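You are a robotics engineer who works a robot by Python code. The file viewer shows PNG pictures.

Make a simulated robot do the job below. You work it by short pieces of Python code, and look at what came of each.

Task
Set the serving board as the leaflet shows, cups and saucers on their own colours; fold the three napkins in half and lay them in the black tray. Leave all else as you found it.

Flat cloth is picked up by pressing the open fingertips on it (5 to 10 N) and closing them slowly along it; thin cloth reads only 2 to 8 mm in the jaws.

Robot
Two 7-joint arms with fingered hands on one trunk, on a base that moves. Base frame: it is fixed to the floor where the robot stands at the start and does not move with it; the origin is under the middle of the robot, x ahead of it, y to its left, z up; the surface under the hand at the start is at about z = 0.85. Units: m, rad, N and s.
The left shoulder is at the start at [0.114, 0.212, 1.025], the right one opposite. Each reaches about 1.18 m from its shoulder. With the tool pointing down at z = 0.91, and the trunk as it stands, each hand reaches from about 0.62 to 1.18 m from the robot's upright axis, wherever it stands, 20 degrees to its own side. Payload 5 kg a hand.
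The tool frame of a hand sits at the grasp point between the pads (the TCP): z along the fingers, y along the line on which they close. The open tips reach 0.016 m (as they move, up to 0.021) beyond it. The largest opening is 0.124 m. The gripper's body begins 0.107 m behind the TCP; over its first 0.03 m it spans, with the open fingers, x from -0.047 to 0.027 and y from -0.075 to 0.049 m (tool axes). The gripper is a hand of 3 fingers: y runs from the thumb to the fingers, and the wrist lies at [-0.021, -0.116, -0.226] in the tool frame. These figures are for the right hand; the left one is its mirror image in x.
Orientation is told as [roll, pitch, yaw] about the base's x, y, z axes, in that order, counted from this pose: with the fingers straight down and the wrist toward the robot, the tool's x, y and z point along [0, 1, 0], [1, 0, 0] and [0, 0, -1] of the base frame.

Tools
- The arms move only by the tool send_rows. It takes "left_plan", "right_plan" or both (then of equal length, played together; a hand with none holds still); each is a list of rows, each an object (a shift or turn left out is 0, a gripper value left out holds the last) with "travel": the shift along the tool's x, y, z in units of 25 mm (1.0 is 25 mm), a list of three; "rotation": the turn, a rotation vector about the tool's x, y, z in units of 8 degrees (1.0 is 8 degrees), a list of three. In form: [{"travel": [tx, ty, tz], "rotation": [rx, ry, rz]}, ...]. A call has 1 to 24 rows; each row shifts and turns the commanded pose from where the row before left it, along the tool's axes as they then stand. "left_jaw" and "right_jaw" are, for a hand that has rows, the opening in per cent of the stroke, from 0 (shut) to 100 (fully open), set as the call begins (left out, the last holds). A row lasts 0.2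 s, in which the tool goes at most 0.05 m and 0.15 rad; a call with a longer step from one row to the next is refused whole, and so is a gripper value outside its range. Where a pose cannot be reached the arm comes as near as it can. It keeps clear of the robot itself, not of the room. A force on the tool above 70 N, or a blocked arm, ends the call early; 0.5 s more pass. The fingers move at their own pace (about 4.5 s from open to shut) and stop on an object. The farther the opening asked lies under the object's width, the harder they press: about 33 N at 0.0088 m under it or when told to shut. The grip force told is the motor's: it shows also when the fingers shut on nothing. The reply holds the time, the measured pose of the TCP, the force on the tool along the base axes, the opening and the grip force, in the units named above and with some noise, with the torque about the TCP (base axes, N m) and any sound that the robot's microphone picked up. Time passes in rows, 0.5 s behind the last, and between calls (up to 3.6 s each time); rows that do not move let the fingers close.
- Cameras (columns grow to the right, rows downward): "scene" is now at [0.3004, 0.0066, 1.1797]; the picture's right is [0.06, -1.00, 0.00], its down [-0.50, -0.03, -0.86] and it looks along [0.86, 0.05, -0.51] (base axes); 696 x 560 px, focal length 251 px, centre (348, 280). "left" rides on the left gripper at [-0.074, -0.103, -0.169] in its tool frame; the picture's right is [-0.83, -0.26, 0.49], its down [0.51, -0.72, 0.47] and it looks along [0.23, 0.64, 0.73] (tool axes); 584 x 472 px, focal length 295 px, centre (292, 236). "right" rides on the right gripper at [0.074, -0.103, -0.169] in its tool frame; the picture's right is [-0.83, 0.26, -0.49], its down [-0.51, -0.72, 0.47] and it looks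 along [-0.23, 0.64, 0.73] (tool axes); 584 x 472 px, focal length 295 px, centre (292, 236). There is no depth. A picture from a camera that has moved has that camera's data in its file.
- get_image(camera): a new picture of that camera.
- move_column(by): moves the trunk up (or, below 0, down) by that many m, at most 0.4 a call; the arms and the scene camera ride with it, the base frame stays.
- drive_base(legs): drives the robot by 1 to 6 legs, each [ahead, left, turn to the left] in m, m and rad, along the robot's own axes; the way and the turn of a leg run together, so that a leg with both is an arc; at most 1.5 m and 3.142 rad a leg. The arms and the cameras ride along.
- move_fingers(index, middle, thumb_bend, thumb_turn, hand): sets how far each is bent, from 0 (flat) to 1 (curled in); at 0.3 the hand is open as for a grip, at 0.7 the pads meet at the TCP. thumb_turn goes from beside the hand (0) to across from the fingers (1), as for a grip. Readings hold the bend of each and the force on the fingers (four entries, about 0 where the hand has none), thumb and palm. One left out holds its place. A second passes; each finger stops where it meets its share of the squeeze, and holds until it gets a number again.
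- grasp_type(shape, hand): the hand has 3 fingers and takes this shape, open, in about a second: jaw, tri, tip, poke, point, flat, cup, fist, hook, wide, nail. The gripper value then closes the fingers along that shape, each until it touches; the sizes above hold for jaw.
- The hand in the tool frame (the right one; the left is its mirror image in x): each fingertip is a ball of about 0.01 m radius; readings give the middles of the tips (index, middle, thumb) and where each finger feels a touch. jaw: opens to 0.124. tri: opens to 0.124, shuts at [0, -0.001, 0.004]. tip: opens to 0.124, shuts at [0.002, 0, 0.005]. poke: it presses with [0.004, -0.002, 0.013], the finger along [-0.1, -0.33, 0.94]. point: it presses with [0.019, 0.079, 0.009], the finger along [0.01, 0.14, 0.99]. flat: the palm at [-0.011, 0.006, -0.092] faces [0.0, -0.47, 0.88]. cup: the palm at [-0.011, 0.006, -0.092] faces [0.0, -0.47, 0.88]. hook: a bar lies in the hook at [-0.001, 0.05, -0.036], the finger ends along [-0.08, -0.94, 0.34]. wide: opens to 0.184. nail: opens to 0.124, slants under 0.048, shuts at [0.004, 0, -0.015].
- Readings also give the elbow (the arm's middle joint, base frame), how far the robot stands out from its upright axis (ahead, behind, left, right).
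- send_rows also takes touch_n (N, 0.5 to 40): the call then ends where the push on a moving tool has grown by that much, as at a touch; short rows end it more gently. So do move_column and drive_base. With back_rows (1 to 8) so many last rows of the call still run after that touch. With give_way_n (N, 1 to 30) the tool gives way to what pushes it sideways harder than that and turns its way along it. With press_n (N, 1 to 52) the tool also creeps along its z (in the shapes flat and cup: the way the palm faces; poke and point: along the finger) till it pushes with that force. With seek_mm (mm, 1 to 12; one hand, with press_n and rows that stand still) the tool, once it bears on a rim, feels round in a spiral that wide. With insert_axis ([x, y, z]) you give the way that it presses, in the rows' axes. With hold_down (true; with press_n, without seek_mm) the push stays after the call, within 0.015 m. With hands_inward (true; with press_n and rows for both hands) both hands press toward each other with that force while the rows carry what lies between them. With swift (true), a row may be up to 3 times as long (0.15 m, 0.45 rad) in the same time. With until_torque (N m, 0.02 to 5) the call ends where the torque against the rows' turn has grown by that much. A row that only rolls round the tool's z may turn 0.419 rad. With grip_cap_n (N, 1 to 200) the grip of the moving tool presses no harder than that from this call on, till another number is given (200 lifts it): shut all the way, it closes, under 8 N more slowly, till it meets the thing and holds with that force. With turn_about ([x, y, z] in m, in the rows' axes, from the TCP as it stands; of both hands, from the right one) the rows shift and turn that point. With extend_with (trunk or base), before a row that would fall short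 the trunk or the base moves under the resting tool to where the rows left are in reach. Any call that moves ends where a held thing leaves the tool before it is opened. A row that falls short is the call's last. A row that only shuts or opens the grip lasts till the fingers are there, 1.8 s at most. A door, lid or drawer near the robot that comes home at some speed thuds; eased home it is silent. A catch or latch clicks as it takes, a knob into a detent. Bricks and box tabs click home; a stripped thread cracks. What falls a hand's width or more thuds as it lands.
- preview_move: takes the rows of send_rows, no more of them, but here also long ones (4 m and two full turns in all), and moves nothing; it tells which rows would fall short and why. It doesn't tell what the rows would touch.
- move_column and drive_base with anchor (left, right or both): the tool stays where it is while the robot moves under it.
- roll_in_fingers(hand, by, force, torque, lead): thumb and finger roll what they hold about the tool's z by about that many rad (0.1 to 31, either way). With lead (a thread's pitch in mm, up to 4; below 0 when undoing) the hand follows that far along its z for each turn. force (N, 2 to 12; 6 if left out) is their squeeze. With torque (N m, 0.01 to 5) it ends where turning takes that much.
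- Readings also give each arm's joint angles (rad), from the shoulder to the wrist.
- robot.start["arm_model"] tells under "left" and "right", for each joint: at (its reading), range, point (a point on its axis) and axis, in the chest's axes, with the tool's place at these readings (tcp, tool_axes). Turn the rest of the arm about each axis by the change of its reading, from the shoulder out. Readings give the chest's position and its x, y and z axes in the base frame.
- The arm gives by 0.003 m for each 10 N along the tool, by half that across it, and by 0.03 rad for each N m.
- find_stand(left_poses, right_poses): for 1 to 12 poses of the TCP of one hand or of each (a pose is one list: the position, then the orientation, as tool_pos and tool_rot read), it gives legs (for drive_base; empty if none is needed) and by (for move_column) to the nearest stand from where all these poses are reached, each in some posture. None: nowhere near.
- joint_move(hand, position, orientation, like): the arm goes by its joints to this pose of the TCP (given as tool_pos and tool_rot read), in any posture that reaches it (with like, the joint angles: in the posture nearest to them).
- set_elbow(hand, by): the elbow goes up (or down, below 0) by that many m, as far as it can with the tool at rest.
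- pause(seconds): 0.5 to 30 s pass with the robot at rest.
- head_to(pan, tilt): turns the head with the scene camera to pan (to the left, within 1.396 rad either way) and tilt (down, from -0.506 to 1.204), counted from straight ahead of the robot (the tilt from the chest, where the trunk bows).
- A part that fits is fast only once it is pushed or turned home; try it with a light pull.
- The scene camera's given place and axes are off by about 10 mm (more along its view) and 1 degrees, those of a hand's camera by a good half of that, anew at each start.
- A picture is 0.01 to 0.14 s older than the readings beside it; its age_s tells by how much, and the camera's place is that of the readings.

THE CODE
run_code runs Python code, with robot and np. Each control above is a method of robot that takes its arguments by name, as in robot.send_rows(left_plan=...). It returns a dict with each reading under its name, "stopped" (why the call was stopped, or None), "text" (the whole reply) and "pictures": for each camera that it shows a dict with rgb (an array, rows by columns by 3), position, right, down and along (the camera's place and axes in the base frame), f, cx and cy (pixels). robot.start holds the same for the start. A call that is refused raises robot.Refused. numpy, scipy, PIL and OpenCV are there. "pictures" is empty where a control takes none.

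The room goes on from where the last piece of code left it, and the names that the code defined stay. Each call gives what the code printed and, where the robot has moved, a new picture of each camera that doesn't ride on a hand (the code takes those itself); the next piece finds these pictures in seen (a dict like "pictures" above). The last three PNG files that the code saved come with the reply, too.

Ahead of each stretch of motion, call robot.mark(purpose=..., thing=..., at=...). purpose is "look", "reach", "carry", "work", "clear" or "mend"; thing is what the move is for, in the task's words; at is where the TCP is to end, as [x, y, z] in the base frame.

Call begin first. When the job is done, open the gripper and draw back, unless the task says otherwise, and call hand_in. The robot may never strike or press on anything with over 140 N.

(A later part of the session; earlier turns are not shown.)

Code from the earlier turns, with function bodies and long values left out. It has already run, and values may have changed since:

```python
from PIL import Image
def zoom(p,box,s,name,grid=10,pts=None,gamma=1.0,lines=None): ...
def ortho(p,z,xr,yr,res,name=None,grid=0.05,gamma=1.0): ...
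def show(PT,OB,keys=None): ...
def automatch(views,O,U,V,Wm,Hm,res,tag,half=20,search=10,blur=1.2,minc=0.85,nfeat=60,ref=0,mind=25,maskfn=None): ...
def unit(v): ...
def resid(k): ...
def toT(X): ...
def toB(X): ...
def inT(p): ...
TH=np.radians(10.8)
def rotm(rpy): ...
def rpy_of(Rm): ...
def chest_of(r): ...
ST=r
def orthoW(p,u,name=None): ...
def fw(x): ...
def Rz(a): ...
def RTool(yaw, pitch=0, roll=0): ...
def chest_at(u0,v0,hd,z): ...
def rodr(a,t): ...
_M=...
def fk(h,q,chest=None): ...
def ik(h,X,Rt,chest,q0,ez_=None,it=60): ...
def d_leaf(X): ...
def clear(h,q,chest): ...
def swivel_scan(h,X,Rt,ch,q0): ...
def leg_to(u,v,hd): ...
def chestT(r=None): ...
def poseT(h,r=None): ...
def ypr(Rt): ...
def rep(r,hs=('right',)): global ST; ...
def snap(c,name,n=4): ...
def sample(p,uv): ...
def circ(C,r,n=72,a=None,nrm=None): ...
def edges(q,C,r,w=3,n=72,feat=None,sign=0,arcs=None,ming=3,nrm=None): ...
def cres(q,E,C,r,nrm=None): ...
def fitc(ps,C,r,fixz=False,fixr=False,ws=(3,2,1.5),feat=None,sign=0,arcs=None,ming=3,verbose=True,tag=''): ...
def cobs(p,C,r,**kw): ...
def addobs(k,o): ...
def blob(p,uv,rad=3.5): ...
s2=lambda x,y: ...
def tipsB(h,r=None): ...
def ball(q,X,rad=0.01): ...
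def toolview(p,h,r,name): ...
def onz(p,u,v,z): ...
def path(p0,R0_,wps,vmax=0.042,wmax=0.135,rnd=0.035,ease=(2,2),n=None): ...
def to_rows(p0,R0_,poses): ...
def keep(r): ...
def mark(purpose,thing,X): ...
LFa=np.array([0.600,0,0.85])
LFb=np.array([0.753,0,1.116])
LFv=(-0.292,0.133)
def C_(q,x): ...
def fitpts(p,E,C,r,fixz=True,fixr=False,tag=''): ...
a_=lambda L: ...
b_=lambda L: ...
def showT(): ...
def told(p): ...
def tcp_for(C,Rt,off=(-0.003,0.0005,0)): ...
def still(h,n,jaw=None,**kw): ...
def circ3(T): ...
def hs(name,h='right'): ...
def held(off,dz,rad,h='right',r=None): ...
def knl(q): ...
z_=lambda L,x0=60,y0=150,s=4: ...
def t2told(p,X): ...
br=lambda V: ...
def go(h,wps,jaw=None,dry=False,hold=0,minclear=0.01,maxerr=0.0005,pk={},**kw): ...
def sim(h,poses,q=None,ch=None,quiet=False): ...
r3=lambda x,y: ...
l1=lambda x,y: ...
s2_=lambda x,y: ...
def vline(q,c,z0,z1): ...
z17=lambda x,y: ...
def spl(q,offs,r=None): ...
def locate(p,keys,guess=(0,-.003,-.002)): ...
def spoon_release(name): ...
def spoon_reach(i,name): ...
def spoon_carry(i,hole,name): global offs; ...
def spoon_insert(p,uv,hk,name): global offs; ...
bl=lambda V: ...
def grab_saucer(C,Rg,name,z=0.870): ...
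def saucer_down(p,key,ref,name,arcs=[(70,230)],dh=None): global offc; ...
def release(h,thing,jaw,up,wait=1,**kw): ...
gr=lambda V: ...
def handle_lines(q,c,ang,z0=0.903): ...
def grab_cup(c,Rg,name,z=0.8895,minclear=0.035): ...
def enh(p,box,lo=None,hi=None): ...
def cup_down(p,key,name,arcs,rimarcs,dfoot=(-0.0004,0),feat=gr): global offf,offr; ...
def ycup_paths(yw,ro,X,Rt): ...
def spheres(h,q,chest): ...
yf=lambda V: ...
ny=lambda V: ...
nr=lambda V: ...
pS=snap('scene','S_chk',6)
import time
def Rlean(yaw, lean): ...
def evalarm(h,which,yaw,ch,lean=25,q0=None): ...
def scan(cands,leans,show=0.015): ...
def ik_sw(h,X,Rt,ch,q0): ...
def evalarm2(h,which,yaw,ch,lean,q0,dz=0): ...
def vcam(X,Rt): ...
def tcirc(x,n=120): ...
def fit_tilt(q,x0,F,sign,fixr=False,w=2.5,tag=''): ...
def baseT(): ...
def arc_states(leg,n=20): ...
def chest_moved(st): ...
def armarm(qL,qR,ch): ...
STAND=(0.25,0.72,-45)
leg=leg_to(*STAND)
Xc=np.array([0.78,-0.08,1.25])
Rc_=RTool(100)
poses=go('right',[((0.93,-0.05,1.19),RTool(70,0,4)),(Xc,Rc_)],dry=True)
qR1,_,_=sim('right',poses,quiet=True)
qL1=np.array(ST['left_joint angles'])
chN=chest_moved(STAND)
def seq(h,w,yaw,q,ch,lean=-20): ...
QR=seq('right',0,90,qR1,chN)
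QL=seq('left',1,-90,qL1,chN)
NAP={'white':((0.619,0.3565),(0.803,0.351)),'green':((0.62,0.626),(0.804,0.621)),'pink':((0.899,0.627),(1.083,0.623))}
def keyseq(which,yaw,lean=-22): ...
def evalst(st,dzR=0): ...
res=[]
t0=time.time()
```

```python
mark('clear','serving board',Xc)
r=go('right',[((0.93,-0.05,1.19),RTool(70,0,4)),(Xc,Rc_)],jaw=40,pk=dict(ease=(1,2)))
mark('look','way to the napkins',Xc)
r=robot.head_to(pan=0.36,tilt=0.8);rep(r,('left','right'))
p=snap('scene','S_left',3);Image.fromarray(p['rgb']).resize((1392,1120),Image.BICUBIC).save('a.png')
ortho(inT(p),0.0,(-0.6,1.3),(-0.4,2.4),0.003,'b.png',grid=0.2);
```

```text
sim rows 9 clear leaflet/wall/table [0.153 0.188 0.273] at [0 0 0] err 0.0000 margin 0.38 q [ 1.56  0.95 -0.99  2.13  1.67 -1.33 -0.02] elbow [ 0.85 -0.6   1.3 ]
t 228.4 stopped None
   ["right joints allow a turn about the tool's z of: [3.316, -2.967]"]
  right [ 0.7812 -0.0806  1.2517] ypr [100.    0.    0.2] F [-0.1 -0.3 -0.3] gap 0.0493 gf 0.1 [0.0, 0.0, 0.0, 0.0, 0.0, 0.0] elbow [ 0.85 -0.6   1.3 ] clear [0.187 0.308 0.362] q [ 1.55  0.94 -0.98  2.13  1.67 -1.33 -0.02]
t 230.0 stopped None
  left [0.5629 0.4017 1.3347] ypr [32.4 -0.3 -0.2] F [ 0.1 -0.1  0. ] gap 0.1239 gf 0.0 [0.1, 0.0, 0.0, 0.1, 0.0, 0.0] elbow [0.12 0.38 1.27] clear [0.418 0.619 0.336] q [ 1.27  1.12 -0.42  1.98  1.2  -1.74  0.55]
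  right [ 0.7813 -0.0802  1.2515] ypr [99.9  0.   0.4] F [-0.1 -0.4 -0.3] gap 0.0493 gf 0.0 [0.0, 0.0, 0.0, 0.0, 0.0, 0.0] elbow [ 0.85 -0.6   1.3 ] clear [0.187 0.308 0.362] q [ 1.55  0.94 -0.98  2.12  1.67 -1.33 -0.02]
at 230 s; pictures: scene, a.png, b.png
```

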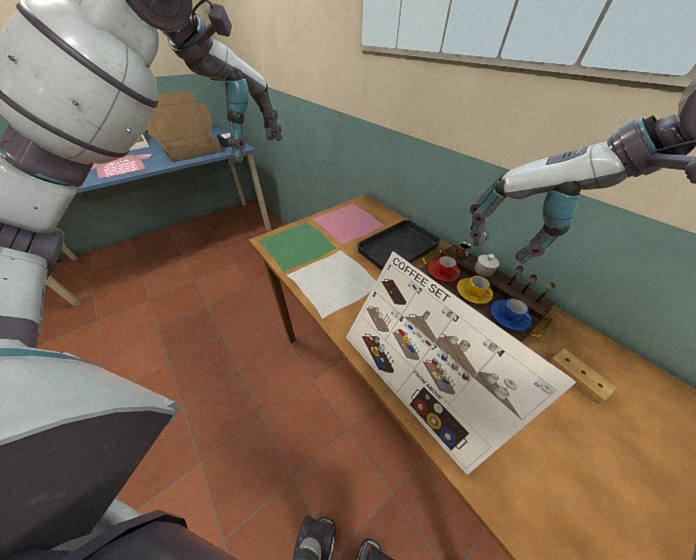

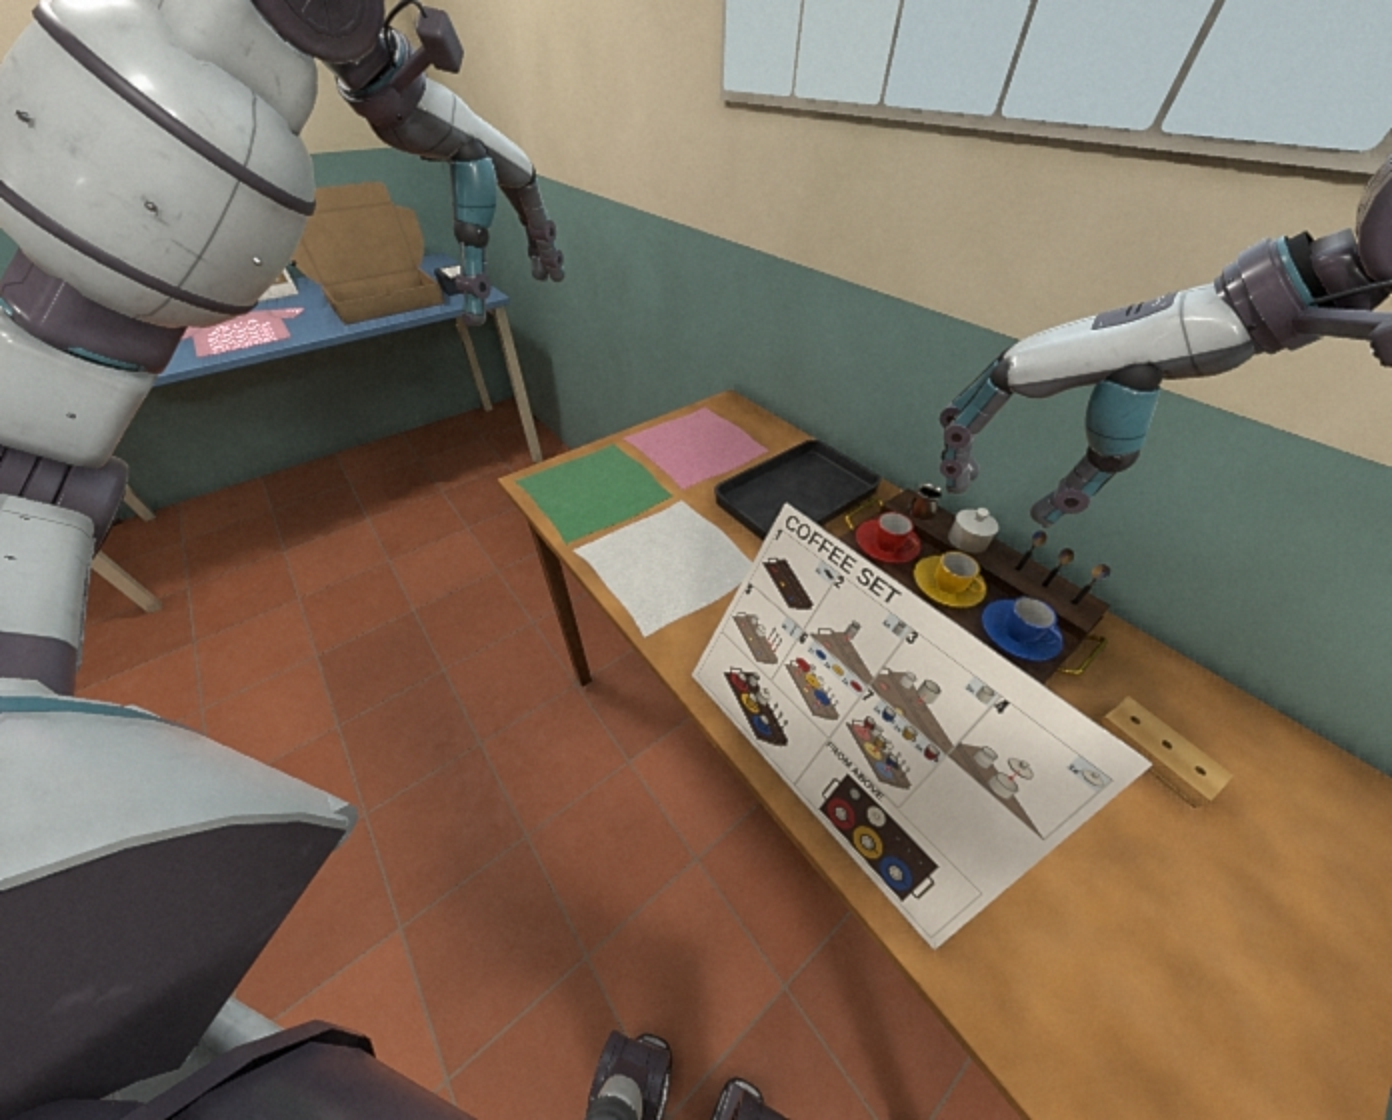

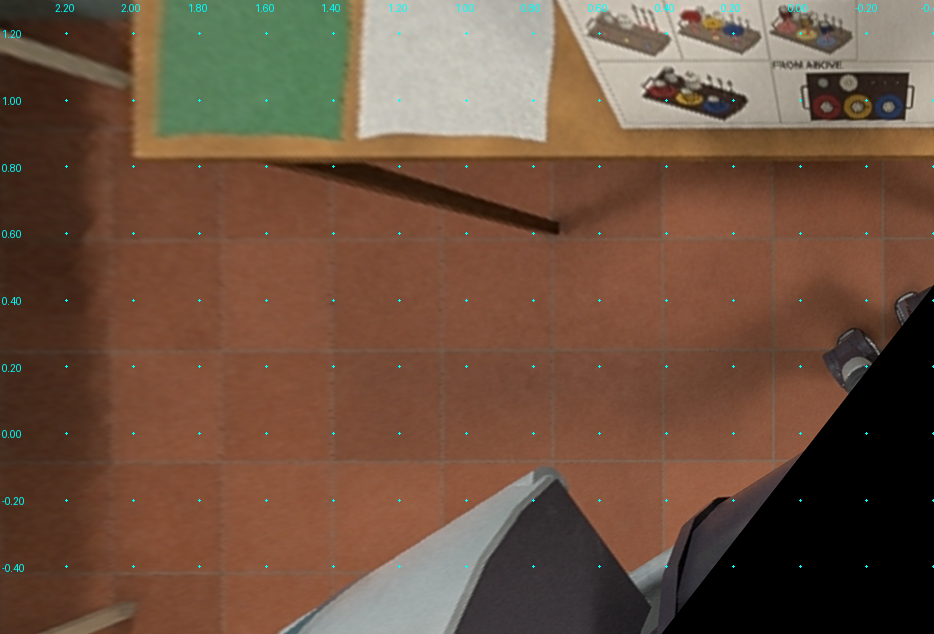

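```python
STAND=(0.265,0.70,-37);leg=leg_to(*STAND)
qR1=np.array(ST['right_joint angles']);qL1=np.array(ST['left_joint angles'])
cl=np.array([np.r_[clear('right',qR1,chest_moved(s)),clear('left',qL1,chest_moved(s))] for s in arc_states(leg,20)]);print(leg,cl.min(0).round(2));assert cl.min()>0.1
mark('reach','napkins',fk('right',qR1,chest_moved(STAND))[2])
r=robot.drive_base(legs=[leg]);rep(r,('left','right'));print(baseT(),chestT()[0])
pN=snap('scene','S_nap',6);Image.fromarray(pN['rgb']).resize((1392,1120),Image.BICUBIC).save('a.png')
ortho(inT(pN),0.849,(0.53,1.27),(0.1,0.82),0.0007,'b.png',grid=0.05);
```

```text
[-0.035271195012767445, 1.0460220395989215, -1.2132762640225143] [0.18 0.31 0.36 0.42 0.17 0.34]
t 239.6 stopped None
   ['cut short: leg 1']
  left [1.0049 0.6745 1.3347] ypr [-36.4  -0.2  -0.2] F [-0.1  0.   0. ] gap 0.1239 gf 0.0 [0.0, 0.0, 0.1, 0.0, 0.0, 0.0] elbow [0.83 1.08 1.27] clear [0.635 0.174 0.336] q [ 1.27  1.12 -0.42  1.98  1.2  -1.74  0.55]
  right [0.6345 0.2975 1.2509] ypr [31.1  0.   0.4] F [-0.3 -0.3  0.1] gap 0.0493 gf 0.1 [0.1, 0.1, 0.0, 0.0, 0.1, 0.0] elbow [0.18 0.05 1.3 ] clear [0.264 0.543 0.361] q [ 1.55  0.94 -0.98  2.13  1.67 -1.33 -0.02]
(np.float64(0.25835306991168333), np.float64(0.7096594826162819), np.float64(-36.296621883321635)) [0.2648 0.7049 1.3588]
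at 240 s; pictures: scene, a.png, b.png
```

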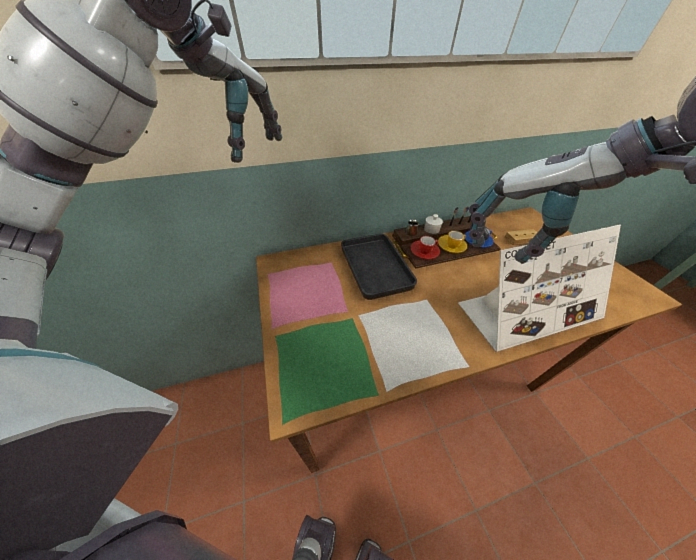

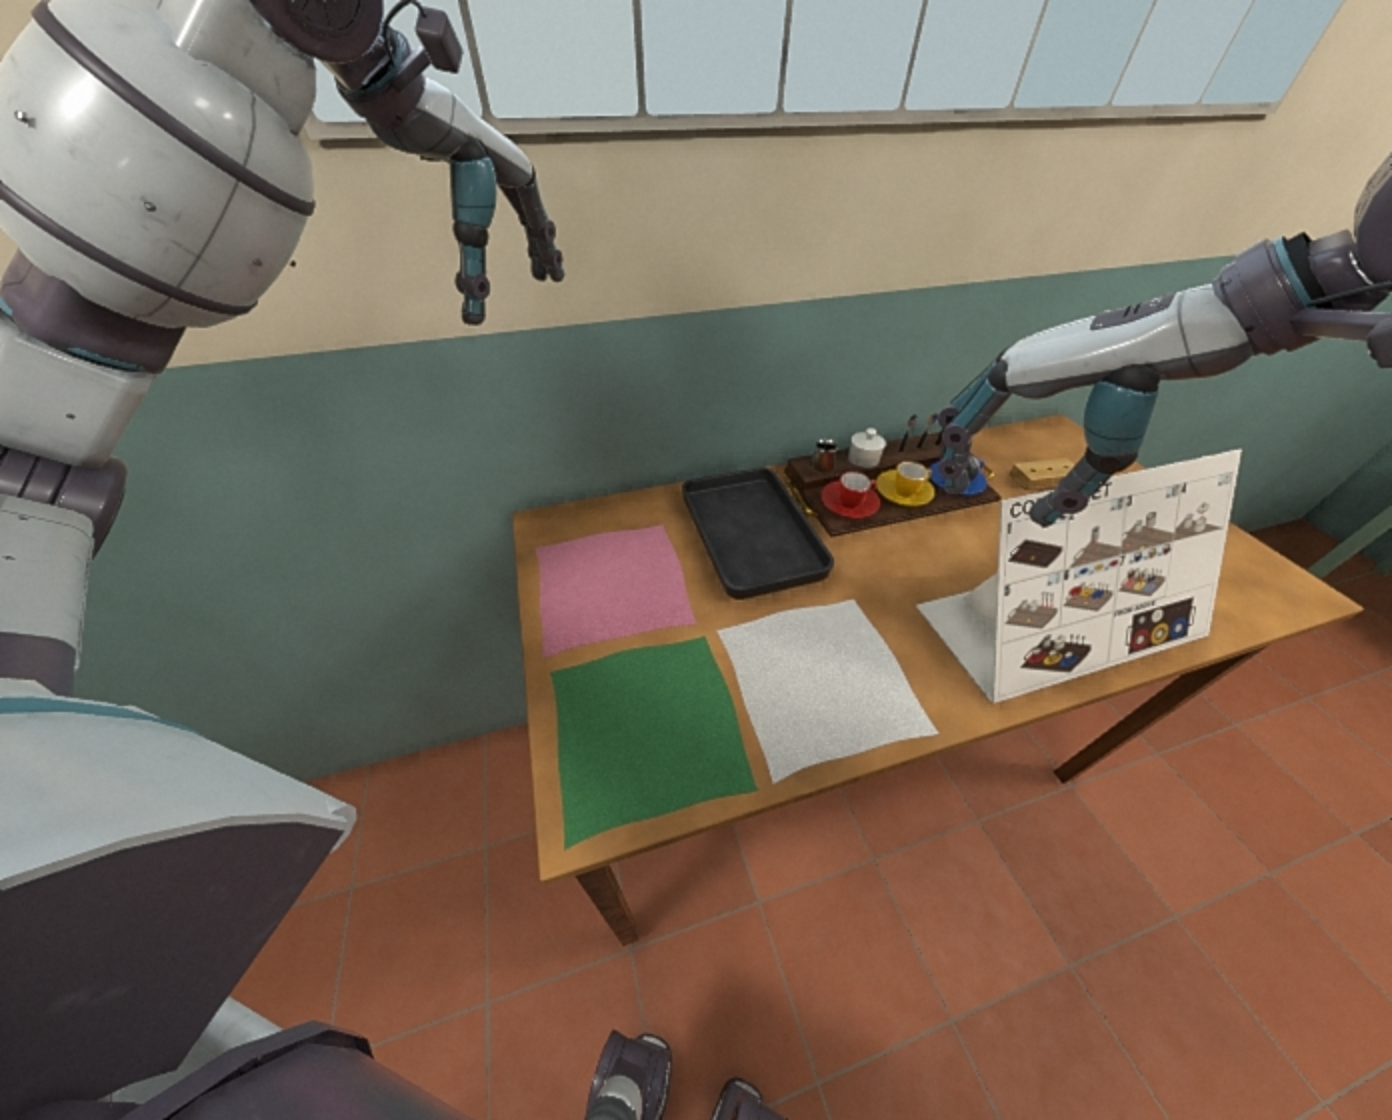

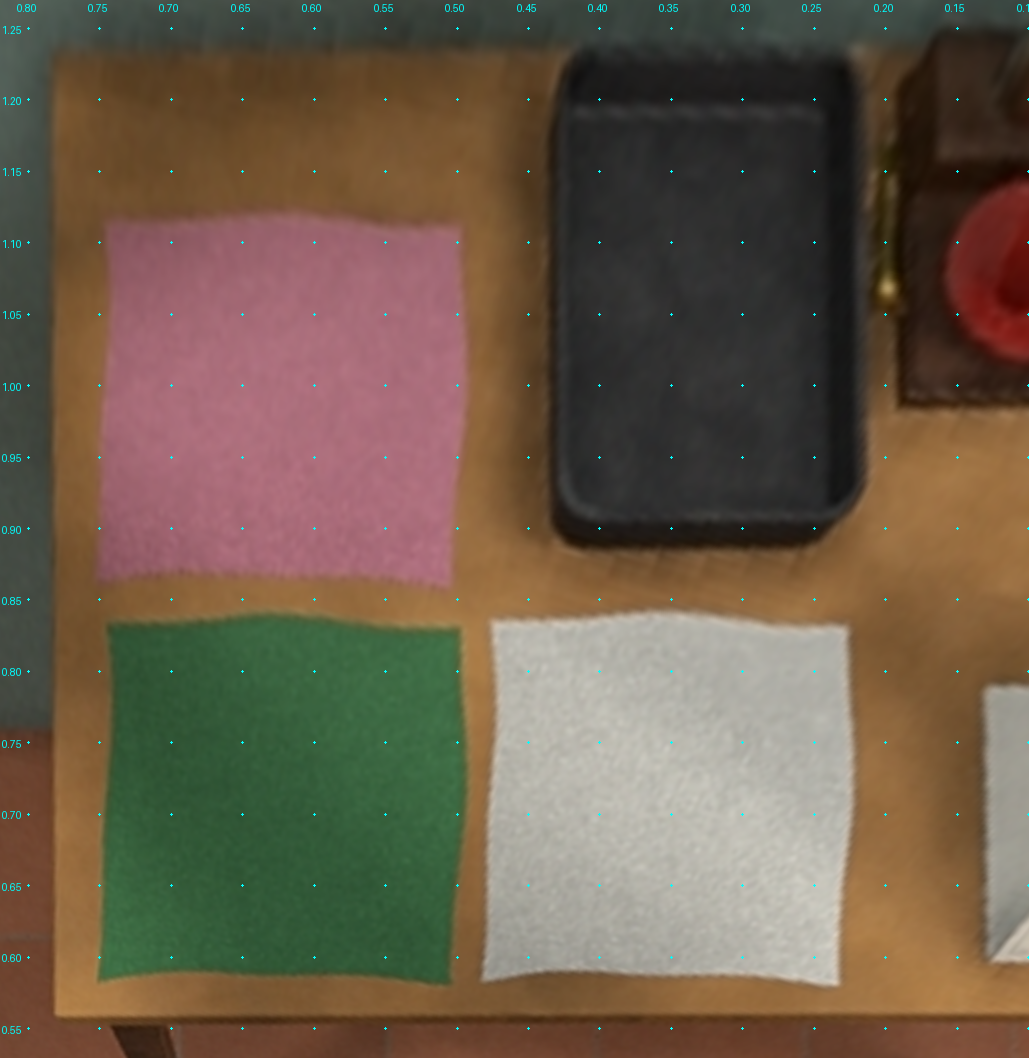

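```python
print(ST['text'][:300])
HS=('left','right');YAW={'left':-90,'right':90}
def paths2(W,start=None,**pk):
    st={h:(poseT(h) if start is None else start[h]) for h in HS}
    P={h:path(*st[h],W[h],**pk) for h in HS};n=max(len(P[h]) for h in HS)
    pk=dict(pk);pk['n']=max(n,pk.get('n') or 0)
    return st,{h:path(*st[h],W[h],**pk) for h in HS}
def sim2(P,Q=None,quiet=False):
    ch=chestT();Q=dict(Q) if Q else {h:np.array(ST[h+'_joint angles']) for h in HS};cl={h:[] for h in HS};er=0;aa=9;mg=9
    for i in range(len(P['left'])):
        for h in HS:
            Q[h],e=ik(h,*P[h][i],ch,Q[h],None,20);er=max(er,e);cl[h].append(clear(h,Q[h],ch));rg=_M[h][5];mg=min(mg,np.min(np.minimum(Q[h]-rg[:,0],rg[:,1]-Q[h])))
        aa=min(aa,armarm(Q['left'],Q['right'],ch))
    c={h:np.min(cl[h],0) for h in HS}
    if not quiet:print('  sim2 rows',len(P['left']),'L',c['left'].round(3),'R',c['right'].round(3),'arm-arm %.3f err %.4f margin %.2f'%(aa,er,mg),'q4',[round(float(Q[h][3]),2) for h in HS],'elbows z',[round(float(fk(h,Q[h],ch)[0][3,2]),2) for h in HS])
    return Q,c,aa,er
def send2(st,P,jaw=None,**kw):
    Q,c,aa,er=sim2(P)
    assert min(c['left'][0],c['right'][0])>0.015 and min(c['left'][1],c['right'][1])>0.005 and aa>0.03 and er<5e-4
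    rows={h:to_rows(*st[h],P[h]) for h in HS};n=len(rows['left']);nch=int(np.ceil(n/24));sz=int(np.ceil(n/nch))
    for i in range(0,n,sz):
        a={h+'_plan':rows[h][i:i+sz] for h in HS}
        if jaw is not None and i==0:a.update({h+'_jaw':float(jaw) for h in HS})
        r=robot.send_rows(**a,**kw)
        if r['stopped'] or 'out of reach' in r['text']:break
    rep(r,HS);return r
def go2(W,jaw=None,pk={},**kw):
    st,P=paths2(W,**pk);return send2(st,P,jaw,**kw)
def still2(n,jaw=None,**kw):
    a={h+'_plan':[{}]*n for h in HS}
    if jaw is not None:a.update({h+'_jaw':float(jaw) for h in HS})
    r=robot.send_rows(**a,**kw);rep(r,HS)
    for h in HS:print('  tips',h,r[h+'_fingertips'],r.get(h+'_touch'))
    return r
for dz in(0,0.12):
    ch=chestT();Q={h:np.array(ST[h+'_joint angles']) for h in HS};st={h:poseT(h) for h in HS}
    S={'right':keyseq(0,90),'left':keyseq(1,-90)};print('dz',dz)
    for k in range(len(S['left'])):
        _,P=paths2({h:[S[h][k]] for h in HS},st);Q,c,aa,er=sim2(P,Q,quiet=k not in(0,1,3,4,5,7,10,14,16,17));st={h:S[h][k] for h in HS}
        if k==0 and dz:
            z=fk('right',Q['right'],ch)[0][3,2]
            for j in range(1,5):Q['right'],e=ik('right',*st['right'],ch,Q['right'],z+dz*j/4,30)
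```

```text
t: 239.6
left_tool_pos: [0.8607, 0.8509, 1.3347]
left_tool_rot: [-0.004, -0.004, -0.447]
left_force: [-0.1, 0.0, 0.0]
left_wrist_torque: [-0.01, -0.01, -0.01]
left_finger_gap: 0.1239
left_finger_force: 0.0
left_shape: jaw
left_bend: [0.3, 0.3, 0.3, 0.97]
left_finger forces: [0.0, 0.0, 0.1, 0.0, 0.0,
dz 0
  sim2 rows 15 L [0.169 0.18  0.13 ] R [0.091 0.543 0.146] arm-arm 0.100 err 0.0000 margin 0.28 q4 [1.87, 1.92] elbows z [1.07, 1.16]
  sim2 rows 4 L [0.172 0.341 0.059] R [0.061 0.544 0.059] arm-arm 0.100 err 0.0000 margin 0.61 q4 [1.78, 1.82] elbows z [1.04, 1.12]
  sim2 rows 11 L [0.16  0.023 0.151] R [0.028 0.224 0.196] arm-arm 0.100 err 0.0000 margin 0.37 q4 [0.67, 0.61] elbows z [1.21, 1.25]
  sim2 rows 2 L [0.37  0.024 0.141] R [0.031 0.225 0.144] arm-arm 0.101 err 0.0000 margin 0.41 q4 [0.7, 0.66] elbows z [1.17, 1.23]
  sim2 rows 4 L [0.385 0.025 0.047] R [0.036 0.221 0.052] arm-arm 0.101 err 0.0000 margin 0.42 q4 [0.89, 0.9] elbows z [1.08, 1.19]
  sim2 rows 8 L [0.441 0.03  0.124] R [0.118 0.22  0.129] arm-arm 0.101 err 0.0000 margin 0.38 q4 [1.47, 1.26] elbows z [1.14, 1.15]
  sim2 rows 11 L [0.365 0.023 0.196] R [0.047 0.224 0.196] arm-arm 0.101 err 0.0000 margin 0.37 q4 [0.67, 0.61] elbows z [1.21, 1.25]
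  sim2 rows 12 L [0.392 0.038 0.123] R [0.11  0.228 0.128] arm-arm 0.100 err 0.0000 margin 0.29 q4 [2.22, 2.11] elbows z [1.16, 1.11]
  sim2 rows 6 L [0.423 0.34  0.07 ] R [0.204 0.528 0.07 ] arm-arm 0.100 err 0.0000 margin 0.25 q4 [2.26, 2.15] elbows z [1.18, 1.13]
  sim2 rows 14 L [0.319 0.023 0.165] R [0.036 0.224 0.195] arm-arm 0.100 err 0.0000 margin 0.28 q4 [0.67, 0.61] elbows z [1.2, 1.25]
dz 0.12
  sim2 rows 15 L [0.169 0.18  0.13 ] R [0.091 0.543 0.146] arm-arm 0.100 err 0.0000 margin 0.28 q4 [1.87, 1.92] elbows z [1.07, 1.16]
  sim2 rows 4 L [0.172 0.341 0.059] R [0.061 0.546 0.059] arm-arm 0.100 err 0.0000 margin 0.61 q4 [1.78, 1.82] elbows z [1.04, 1.24]
  sim2 rows 11 L [0.16  0.023 0.151] R [0.056 0.223 0.196] arm-arm 0.100 err 0.0000 margin 0.48 q4 [0.67, 0.61] elbows z [1.21, 1.29]
  sim2 rows 2 L [0.37  0.024 0.141] R [0.046 0.223 0.144] arm-arm 0.101 err 0.0000 margin 0.48 q4 [0.7, 0.66] elbows z [1.17, 1.27]
  sim2 rows 4 L [0.385 0.025 0.047] R [0.051 0.222 0.052] arm-arm 0.101 err 0.0000 margin 0.41 q4 [0.89, 0.9] elbows z [1.08, 1.26]
  sim2 rows 8 L [0.441 0.03  0.124] R [0.144 0.221 0.129] arm-arm 0.101 err 0.0000 margin 0.40 q4 [1.47, 1.26] elbows z [1.14, 1.26]
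  sim2 rows 11 L [0.365 0.023 0.196] R [0.064 0.223 0.196] arm-arm 0.101 err 0.0000 margin 0.42 q4 [0.67, 0.61] elbows z [1.21, 1.28]
  sim2 rows 12 L [0.392 0.038 0.123] R [0.137 0.229 0.128] arm-arm 0.100 err 0.0000 margin 0.29 q4 [2.22, 2.11] elbows z [1.16, 1.28]
  sim2 rows 6 L [0.423 0.34  0.07 ] R [0.194 0.529 0.07 ] arm-arm 0.100 err 0.0000 margin 0.25 q4 [2.26, 2.15] elbows z [1.18, 1.31]
  sim2 rows 14 L [0.319 0.023 0.165] R [0.061 0.223 0.196] arm-arm 0.100 err 0.0000 margin 0.28 q4 [0.67, 0.61] elbows z [1.2, 1.29]
at 240 s; pictures: none, as the robot has not moved
```

```python
Wp={'right':np.array([0.619,0.3555,0.915]),'left':np.array([0.803,0.349,0.915])}
mark('reach','white napkin',Wp['right'])
r=go2({h:[(Wp[h]+[0,0,0.06],RTool(YAW[h])),(Wp[h],RTool(YAW[h]))] for h in HS},jaw=40)
pL=hs('L_w','left');pR=hs('R_w','right')
Image.fromarray(np.concatenate([pL['rgb'],pR['rgb']],1)).resize((1752,708),Image.BICUBIC).save('a.png')
a=ortho(told(pL),0.849,(0.55,0.9),(0.18,0.52),0.0005,'b.png',grid=0.05);b=ortho(told(pR),0.849,(0.55,0.9),(0.18,0.52),0.0005,'c.png',grid=0.05)
print(ST['left_fingertips'],ST['right_fingertips'])
```

```text
sim2 rows 16 L [0.167 0.18  0.111] R [0.077 0.543 0.111] arm-arm 0.099 err 0.0000 margin 0.28 q4 [1.84, 1.88] elbows z [1.06, 1.14]
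t 243.3 stopped None
   ["left joints allow a turn about the tool's z of: [3.142, -1.222]", "right joints allow a turn about the tool's z of: [2.618, -1.92]"]
  left [0.8035 0.3499 0.9147] ypr [-89.7   0.2  -0.1] F [-0.1  0.1  0.1] gap 0.0477 gf 0.0 [0.1, 0.1, 0.0, 0.0, 0.0, 0.0] elbow [0.78 0.9  1.05] clear [0.177 0.34  0.111] q [ 0.92  0.6  -0.87  1.83  0.94 -1.18 -0.04]
  right [0.6191 0.3565 0.9147] ypr [90.2 -0.1  0. ] F [-0.4 -0.3 -0.2] gap 0.0493 gf 0.0 [0.0, 0.1, 0.1, 0.0, 0.0, 0.0] elbow [0.22 0.1  1.14] clear [0.077 0.544 0.111] q [ 1.15  0.76 -1.22  1.88  1.71 -1.36 -1.23]
[[-0.0074, 0.035, 0.0045], [0.0157, 0.0333, 0.0045], [-0.0004, -0.0344, 0.0037]] [[0.0092, 0.0342, 0.0049], [-0.0155, 0.0352, 0.005], [0.0005, -0.0361, 0.0045]]
at 243 s; pictures: scene, a.png, b.png, c.png
```

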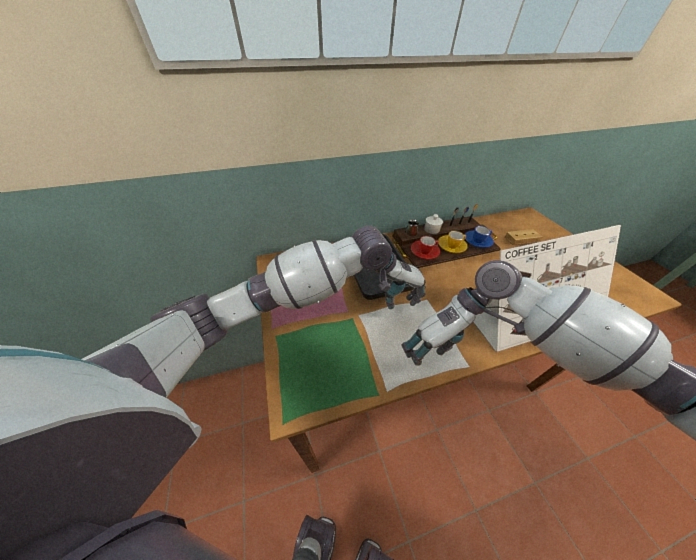

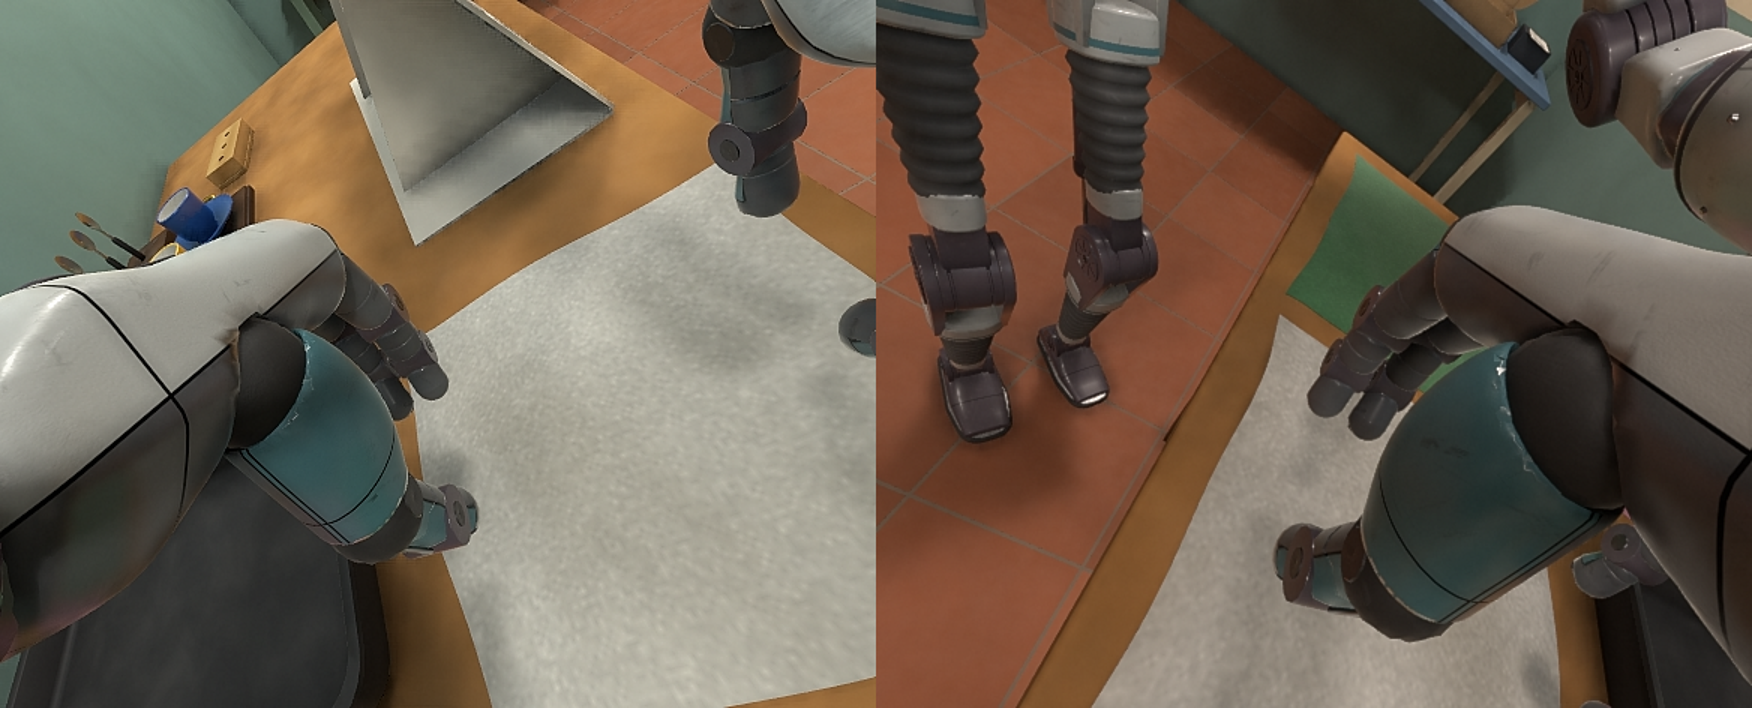

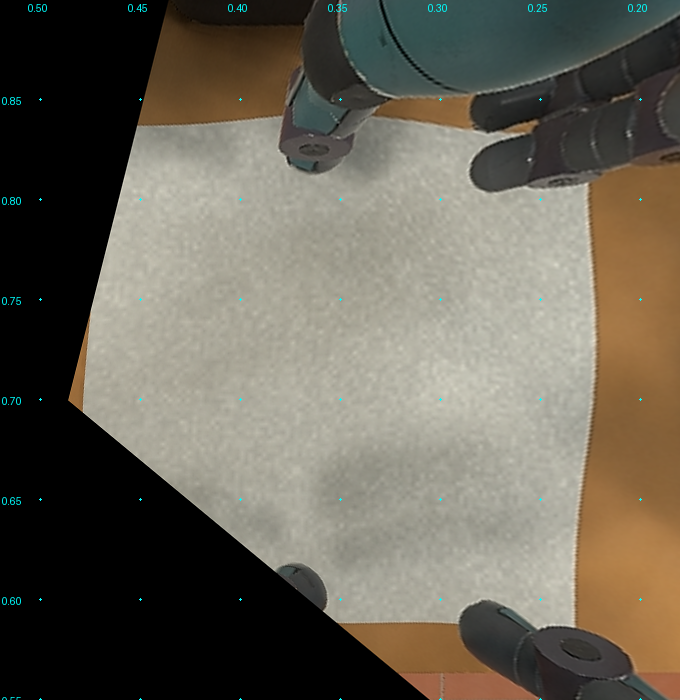

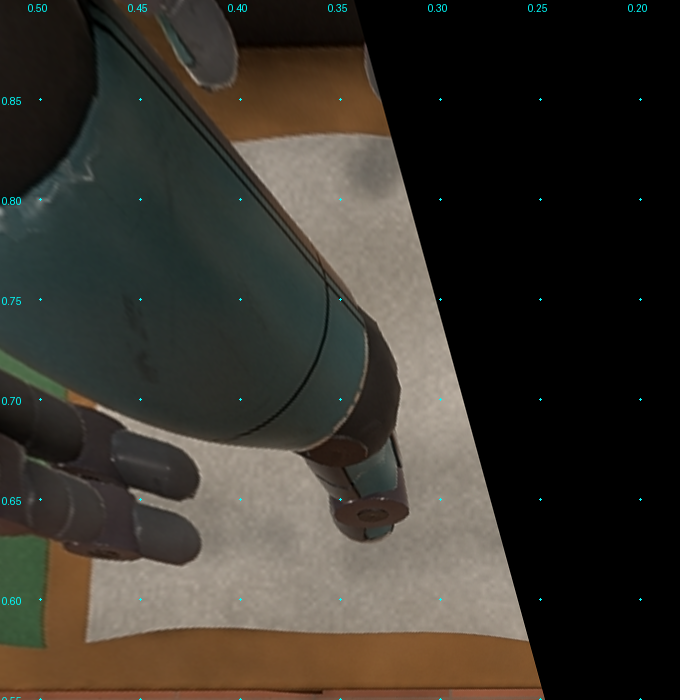

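```python
G={'right':np.array([0.617,0.3545,0.867]),'left':np.array([0.804,0.3495,0.870])}
mark('reach','white napkin',G['right'])
r=robot.set_elbow(hand='right',by=0.11);rep(r,('right',))
Rn={h:RTool(YAW[h]-1.5) for h in HS}
r=go2({h:[(G[h],Rn[h])] for h in HS},pk=dict(vmax=0.022,ease=(1,2)))
mark('work','white napkin',G['right']-[0,0,0.008])
r=still2(4,press_n=7,grip_cap_n=200)
```

```text
t 244.9 stopped None
  right [0.6195 0.3565 0.9147] ypr [90.2  0.   0. ] F [ 0.  -0.5 -0.3] gap 0.0493 gf 0.0 [0.1, 0.1, 0.0, 0.0, 0.1, 0.0] elbow [0.25 0.06 1.25] clear [0.078 0.546 0.111] q [ 1.53  0.79 -1.7   1.88  1.93 -1.08 -1.31]
  sim2 rows 3 L [0.181 0.337 0.066] R [0.064 0.548 0.063] arm-arm 0.101 err 0.0000 margin 0.65 q4 [1.78, 1.84] elbows z [1.04, 1.23]
t 246.1 stopped None
   ["left joints allow a turn about the tool's z of: [3.142, -1.396]", "right joints allow a turn about the tool's z of: [3.491, -2.443]"]
  left [0.8042 0.3496 0.8697] ypr [-91.5  -0.2   0.2] F [-0.   0.4  0.1] gap 0.0477 gf 0.1 [0.0, 0.0, 0.0, 0.0, 0.0, 0.0] elbow [0.77 0.9  1.04] clear [0.189 0.338 0.065] q [ 0.88  0.59 -0.9   1.78  0.94 -1.09 -0.11]
  right [0.6161 0.3539 0.8673] ypr [88.7  0.   0.1] F [-0.3 -0.4 -0.4] gap 0.0493 gf 0.1 [0.0, 0.0, 0.0, 0.0, 0.0, 0.0] elbow [0.25 0.07 1.23] clear [0.063 0.553 0.063] q [ 1.47  0.78 -1.72  1.83  1.9  -1.03 -1.34]
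t 247.4 stopped None
   ["left joints allow a turn about the tool's z of: [3.142, -1.396]", "right joints allow a turn about the tool's z of: [3.491, -2.443]"]
  left [0.8042 0.3495 0.8686] ypr [-91.4  -0.6   0.2] F [ 2.1 -0.   8.1] gap 0.0493 gf 0.0 [0.0, 0.1, 0.0, 0.0, 2.8, 0.0] elbow [0.77 0.9  1.04] clear [0.189 0.338 0.064] q [ 0.88  0.59 -0.9   1.77  0.94 -1.09 -0.11]
  right [0.6165 0.3547 0.8631] ypr [88.7  0.2  0.1] F [-2.6 -1.  11.5] gap 0.0496 gf 0.0 [2.7, 0.1, 0.0, 0.0, 0.3, 0.0] elbow [0.25 0.07 1.23] clear [0.063 0.553 0.059] q [ 1.46  0.77 -1.72  1.83  1.89 -1.03 -1.34]
  tips left [[-0.0079, 0.0336, 0.0054], [0.0157, 0.0333, 0.0045], [-0.0004, -0.0344, 0.0037]] [None, None, [-0.0047, -0.0398, 0.016]]
  tips right [[0.0092, 0.0342, 0.0049], [-0.015, 0.0349, 0.0052], [0.0005, -0.0361, 0.0045]] [[0.0134, 0.0358, 0.0164], None, [0.0052, -0.0411, 0.0156]]
at 247 s; pictures: scene
```

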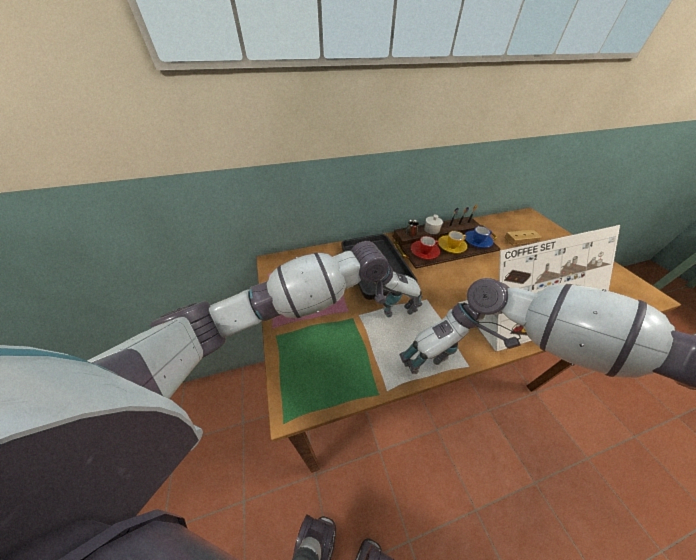

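```python
def cop(h):
    X,Rt=poseT(h);F=Rt.T@toT(ST[h+'_force']);T=Rt.T@toT(ST[h+'_wrist_torque'])
    # contact at z=0.016: T = r x F
    y=(T[0]+0.016*F[1])/F[2];x=(0.016*F[0]-T[1])/F[2]
    print(h,'F tool',F.round(1),'T',T.round(3),'centre of pressure x,y',round(x,3),round(y,3))
for h in HS:cop(h)
print(ST['text'])
def pics(tag):
    global pL,pR,pS
    pL=hs('L_'+tag,'left');pR=hs('R_'+tag,'right');pS=snap('scene','S_'+tag,4)
    Image.fromarray(np.concatenate([pL['rgb'],pR['rgb']],1)).resize((1752,708),Image.BICUBIC).save('a.png')
    zoom(pS,(250,190,530,440),4,'b.png',grid=0,gamma=0.85)
pics('w1')
```

```text
left F tool [ 2.2  0.  -8.1] T [-0.149 -0.075 -0.081] centre of pressure x,y -0.013 0.018
right F tool [  2.6  -1.1 -11.5] T [ 0.053 -0.011  0.03 ] centre of pressure x,y -0.005 -0.003
t: 247.4
left_tool_pos: [0.7245, 0.494, 0.8686]
left_tool_rot: [0.003, -0.011, -1.407]
left_force: [2.1, 0.4, 8.1]
left_mean force: [0.98, 0.31, 6.05]
left_wrist_torque: [-0.16, 0.05, 0.08]
left_finger_gap: 0.0493
left_finger_force: 0.0
left_shape: jaw
left_bend: [0.54, 0.54, 0.54, 1.0]
left_finger forces: [0.0, 0.1, 0.0, 0.0, 2.8, 0.0]
left_fingertips: [[-0.0079, 0.0336, 0.0054], [0.0157, 0.0333, 0.0045], [-0.0004, -0.0344, 0.0037]]
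left_touch: [-, -, [-0.0047, -0.0398, 0.016]]
left_joint angles: [0.88, 0.592, -0.899, 1.773, 0.935, -1.086, -0.113]
left_elbow: [0.5851, 1.03, 1.0421]
right_tool_pos: [0.5391, 0.4639, 0.8631]
right_tool_rot: [0.002, 0.004, 1.737]
right_force: [-2.4, -1.5, 11.5]
right_mean force: [-1.18, -1.1, 6.08]
right_wrist_torque: [-0.05, -0.02, -0.03]
right_finger_gap: 0.0496
right_finger_force: 0.0
right_shape: jaw
right_bend: [0.54, 0.54, 0.54, 1.0]
right_finger forces: [2.7, 0.1, 0.0, 0.0, 0.3, 0.0]
right_fingertips: [[0.0092, 0.0342, 0.0049], [-0.015, 0.0349, 0.0052], [0.0005, -0.0361, 0.0045]]
right_touch: [[0.0134, 0.0358, 0.0164], -, [0.0052, -0.0411, 0.0156]]
right_joint angles: [1.463, 0.771, -1.723, 1.826, 1.89, -1.028, -1.335]
right_elbow: [0.234, 0.117, 1.2309]
left joints allow a turn about the tool's z of: [3.142, -1.396]
right joints allow a turn about the tool's z of: [3.491, -2.443]
trunk travel left (down, up): [-0.537, 0.027]
robot x, y, heading: [0.1209, 0.7457, -0.445]
stands out: [0.72, 0.26, 0.55, 0.6]
chest position: [0.1263, 0.744, 1.3595]
chest axes: [[0.8809, -0.4194, -0.2195], [0.4299, 0.9029, 0.0], [0.1981, -0.0944, 0.9756]]
head pan, tilt: [0.361, 0.798]
at 247 s; pictures: a.png, b.png
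```

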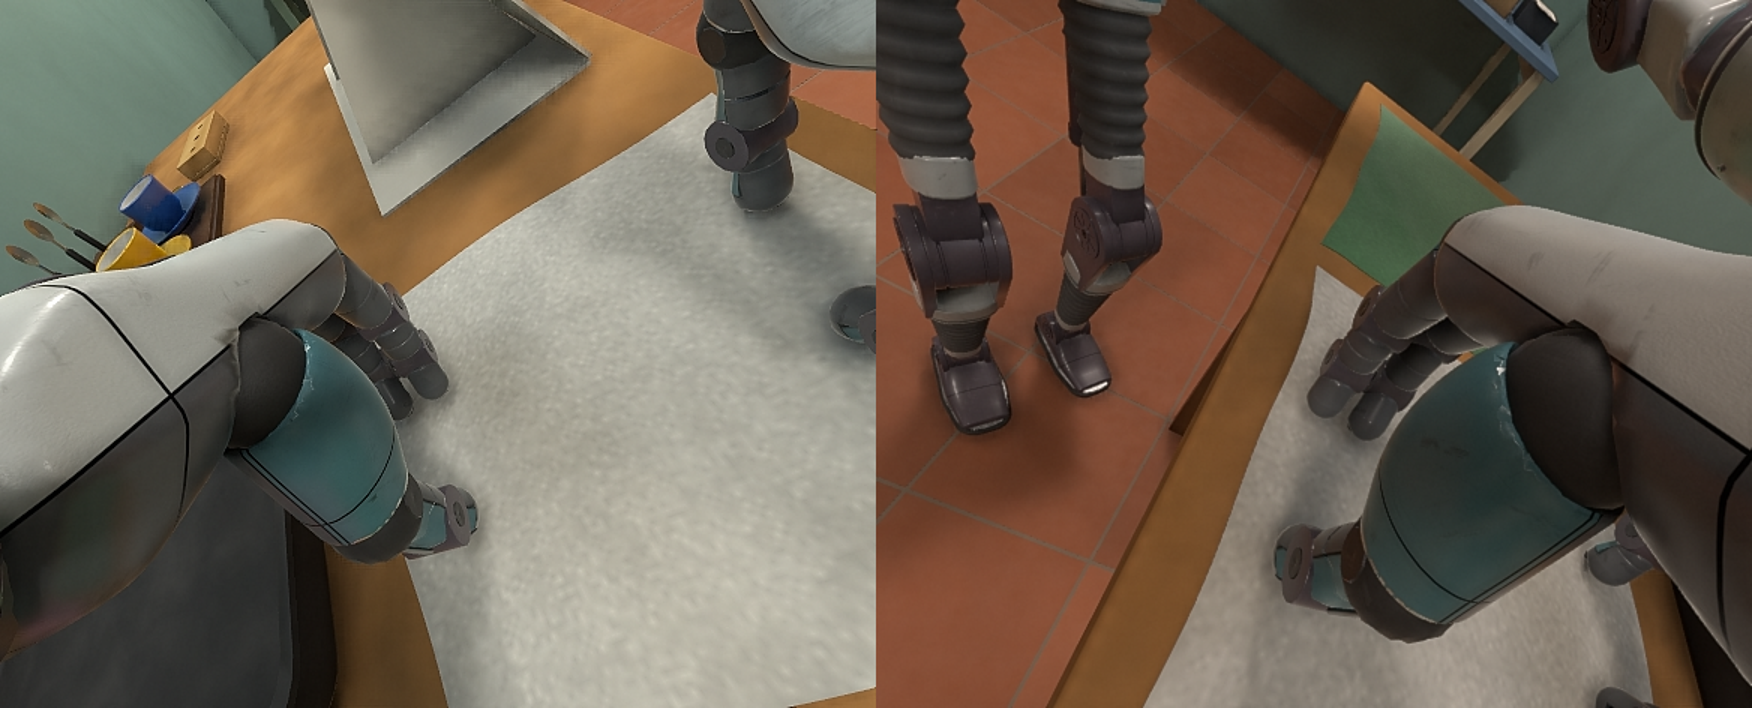

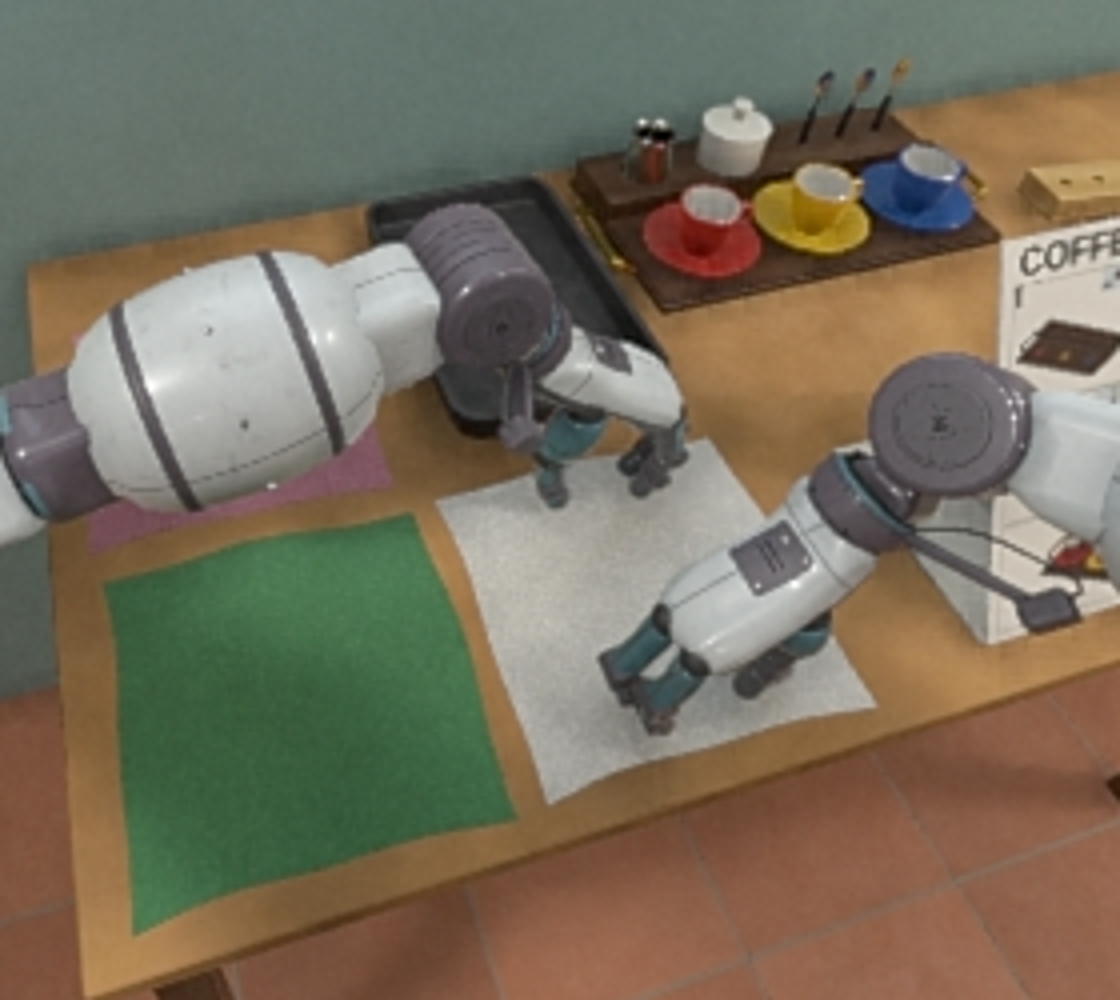

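```python
r=still2(9,jaw=0,press_n=7)
for h in HS:cop(h)
pics('w2')
```

```text
t 252.2 stopped None
   ["left joints allow a turn about the tool's z of: [3.142, -1.396]", "right joints allow a turn about the tool's z of: [3.491, -2.443]"]
  left [0.8036 0.3498 0.868 ] ypr [-91.5  -0.6   0.3] F [-1.   1.7  7. ] gap 0.0014 gf 32.4 [0.1, 0.0, 0.0, 0.0, 0.0, 0.0] elbow [0.77 0.9  1.04] clear [0.189 0.338 0.065] q [ 0.88  0.59 -0.9   1.78  0.94 -1.08 -0.12]
  right [0.6166 0.354  0.8623] ypr [88.3  0.4 -0. ] F [-0.  -2.1  6.7] gap 0.0 gf 32.8 [0.0, 0.0, 0.0, 0.1, 0.0, 0.0] elbow [0.25 0.07 1.23] clear [0.063 0.555 0.058] q [ 1.46  0.78 -1.72  1.83  1.88 -1.02 -1.33]
  tips left [[-0.0088, 0.0232, 0.0042], [0.0132, -0.005, 0.0007], [-0.0035, 0.0128, -0.003]] None
  tips right [[0.0079, -0.002, 0.0024], [-0.0152, -0.0059, 0.0009], [0.0003, -0.017, 0.0021]] None
left F tool [-1.  -1.6 -7. ] T [-0.207 -0.034  0.009] centre of pressure x,y -0.003 0.033
right F tool [-0.1 -2.2 -6.7] T [ 0.039 -0.054  0.02 ] centre of pressure x,y -0.008 -0.001
at 252 s; pictures: scene, a.png, b.png
```

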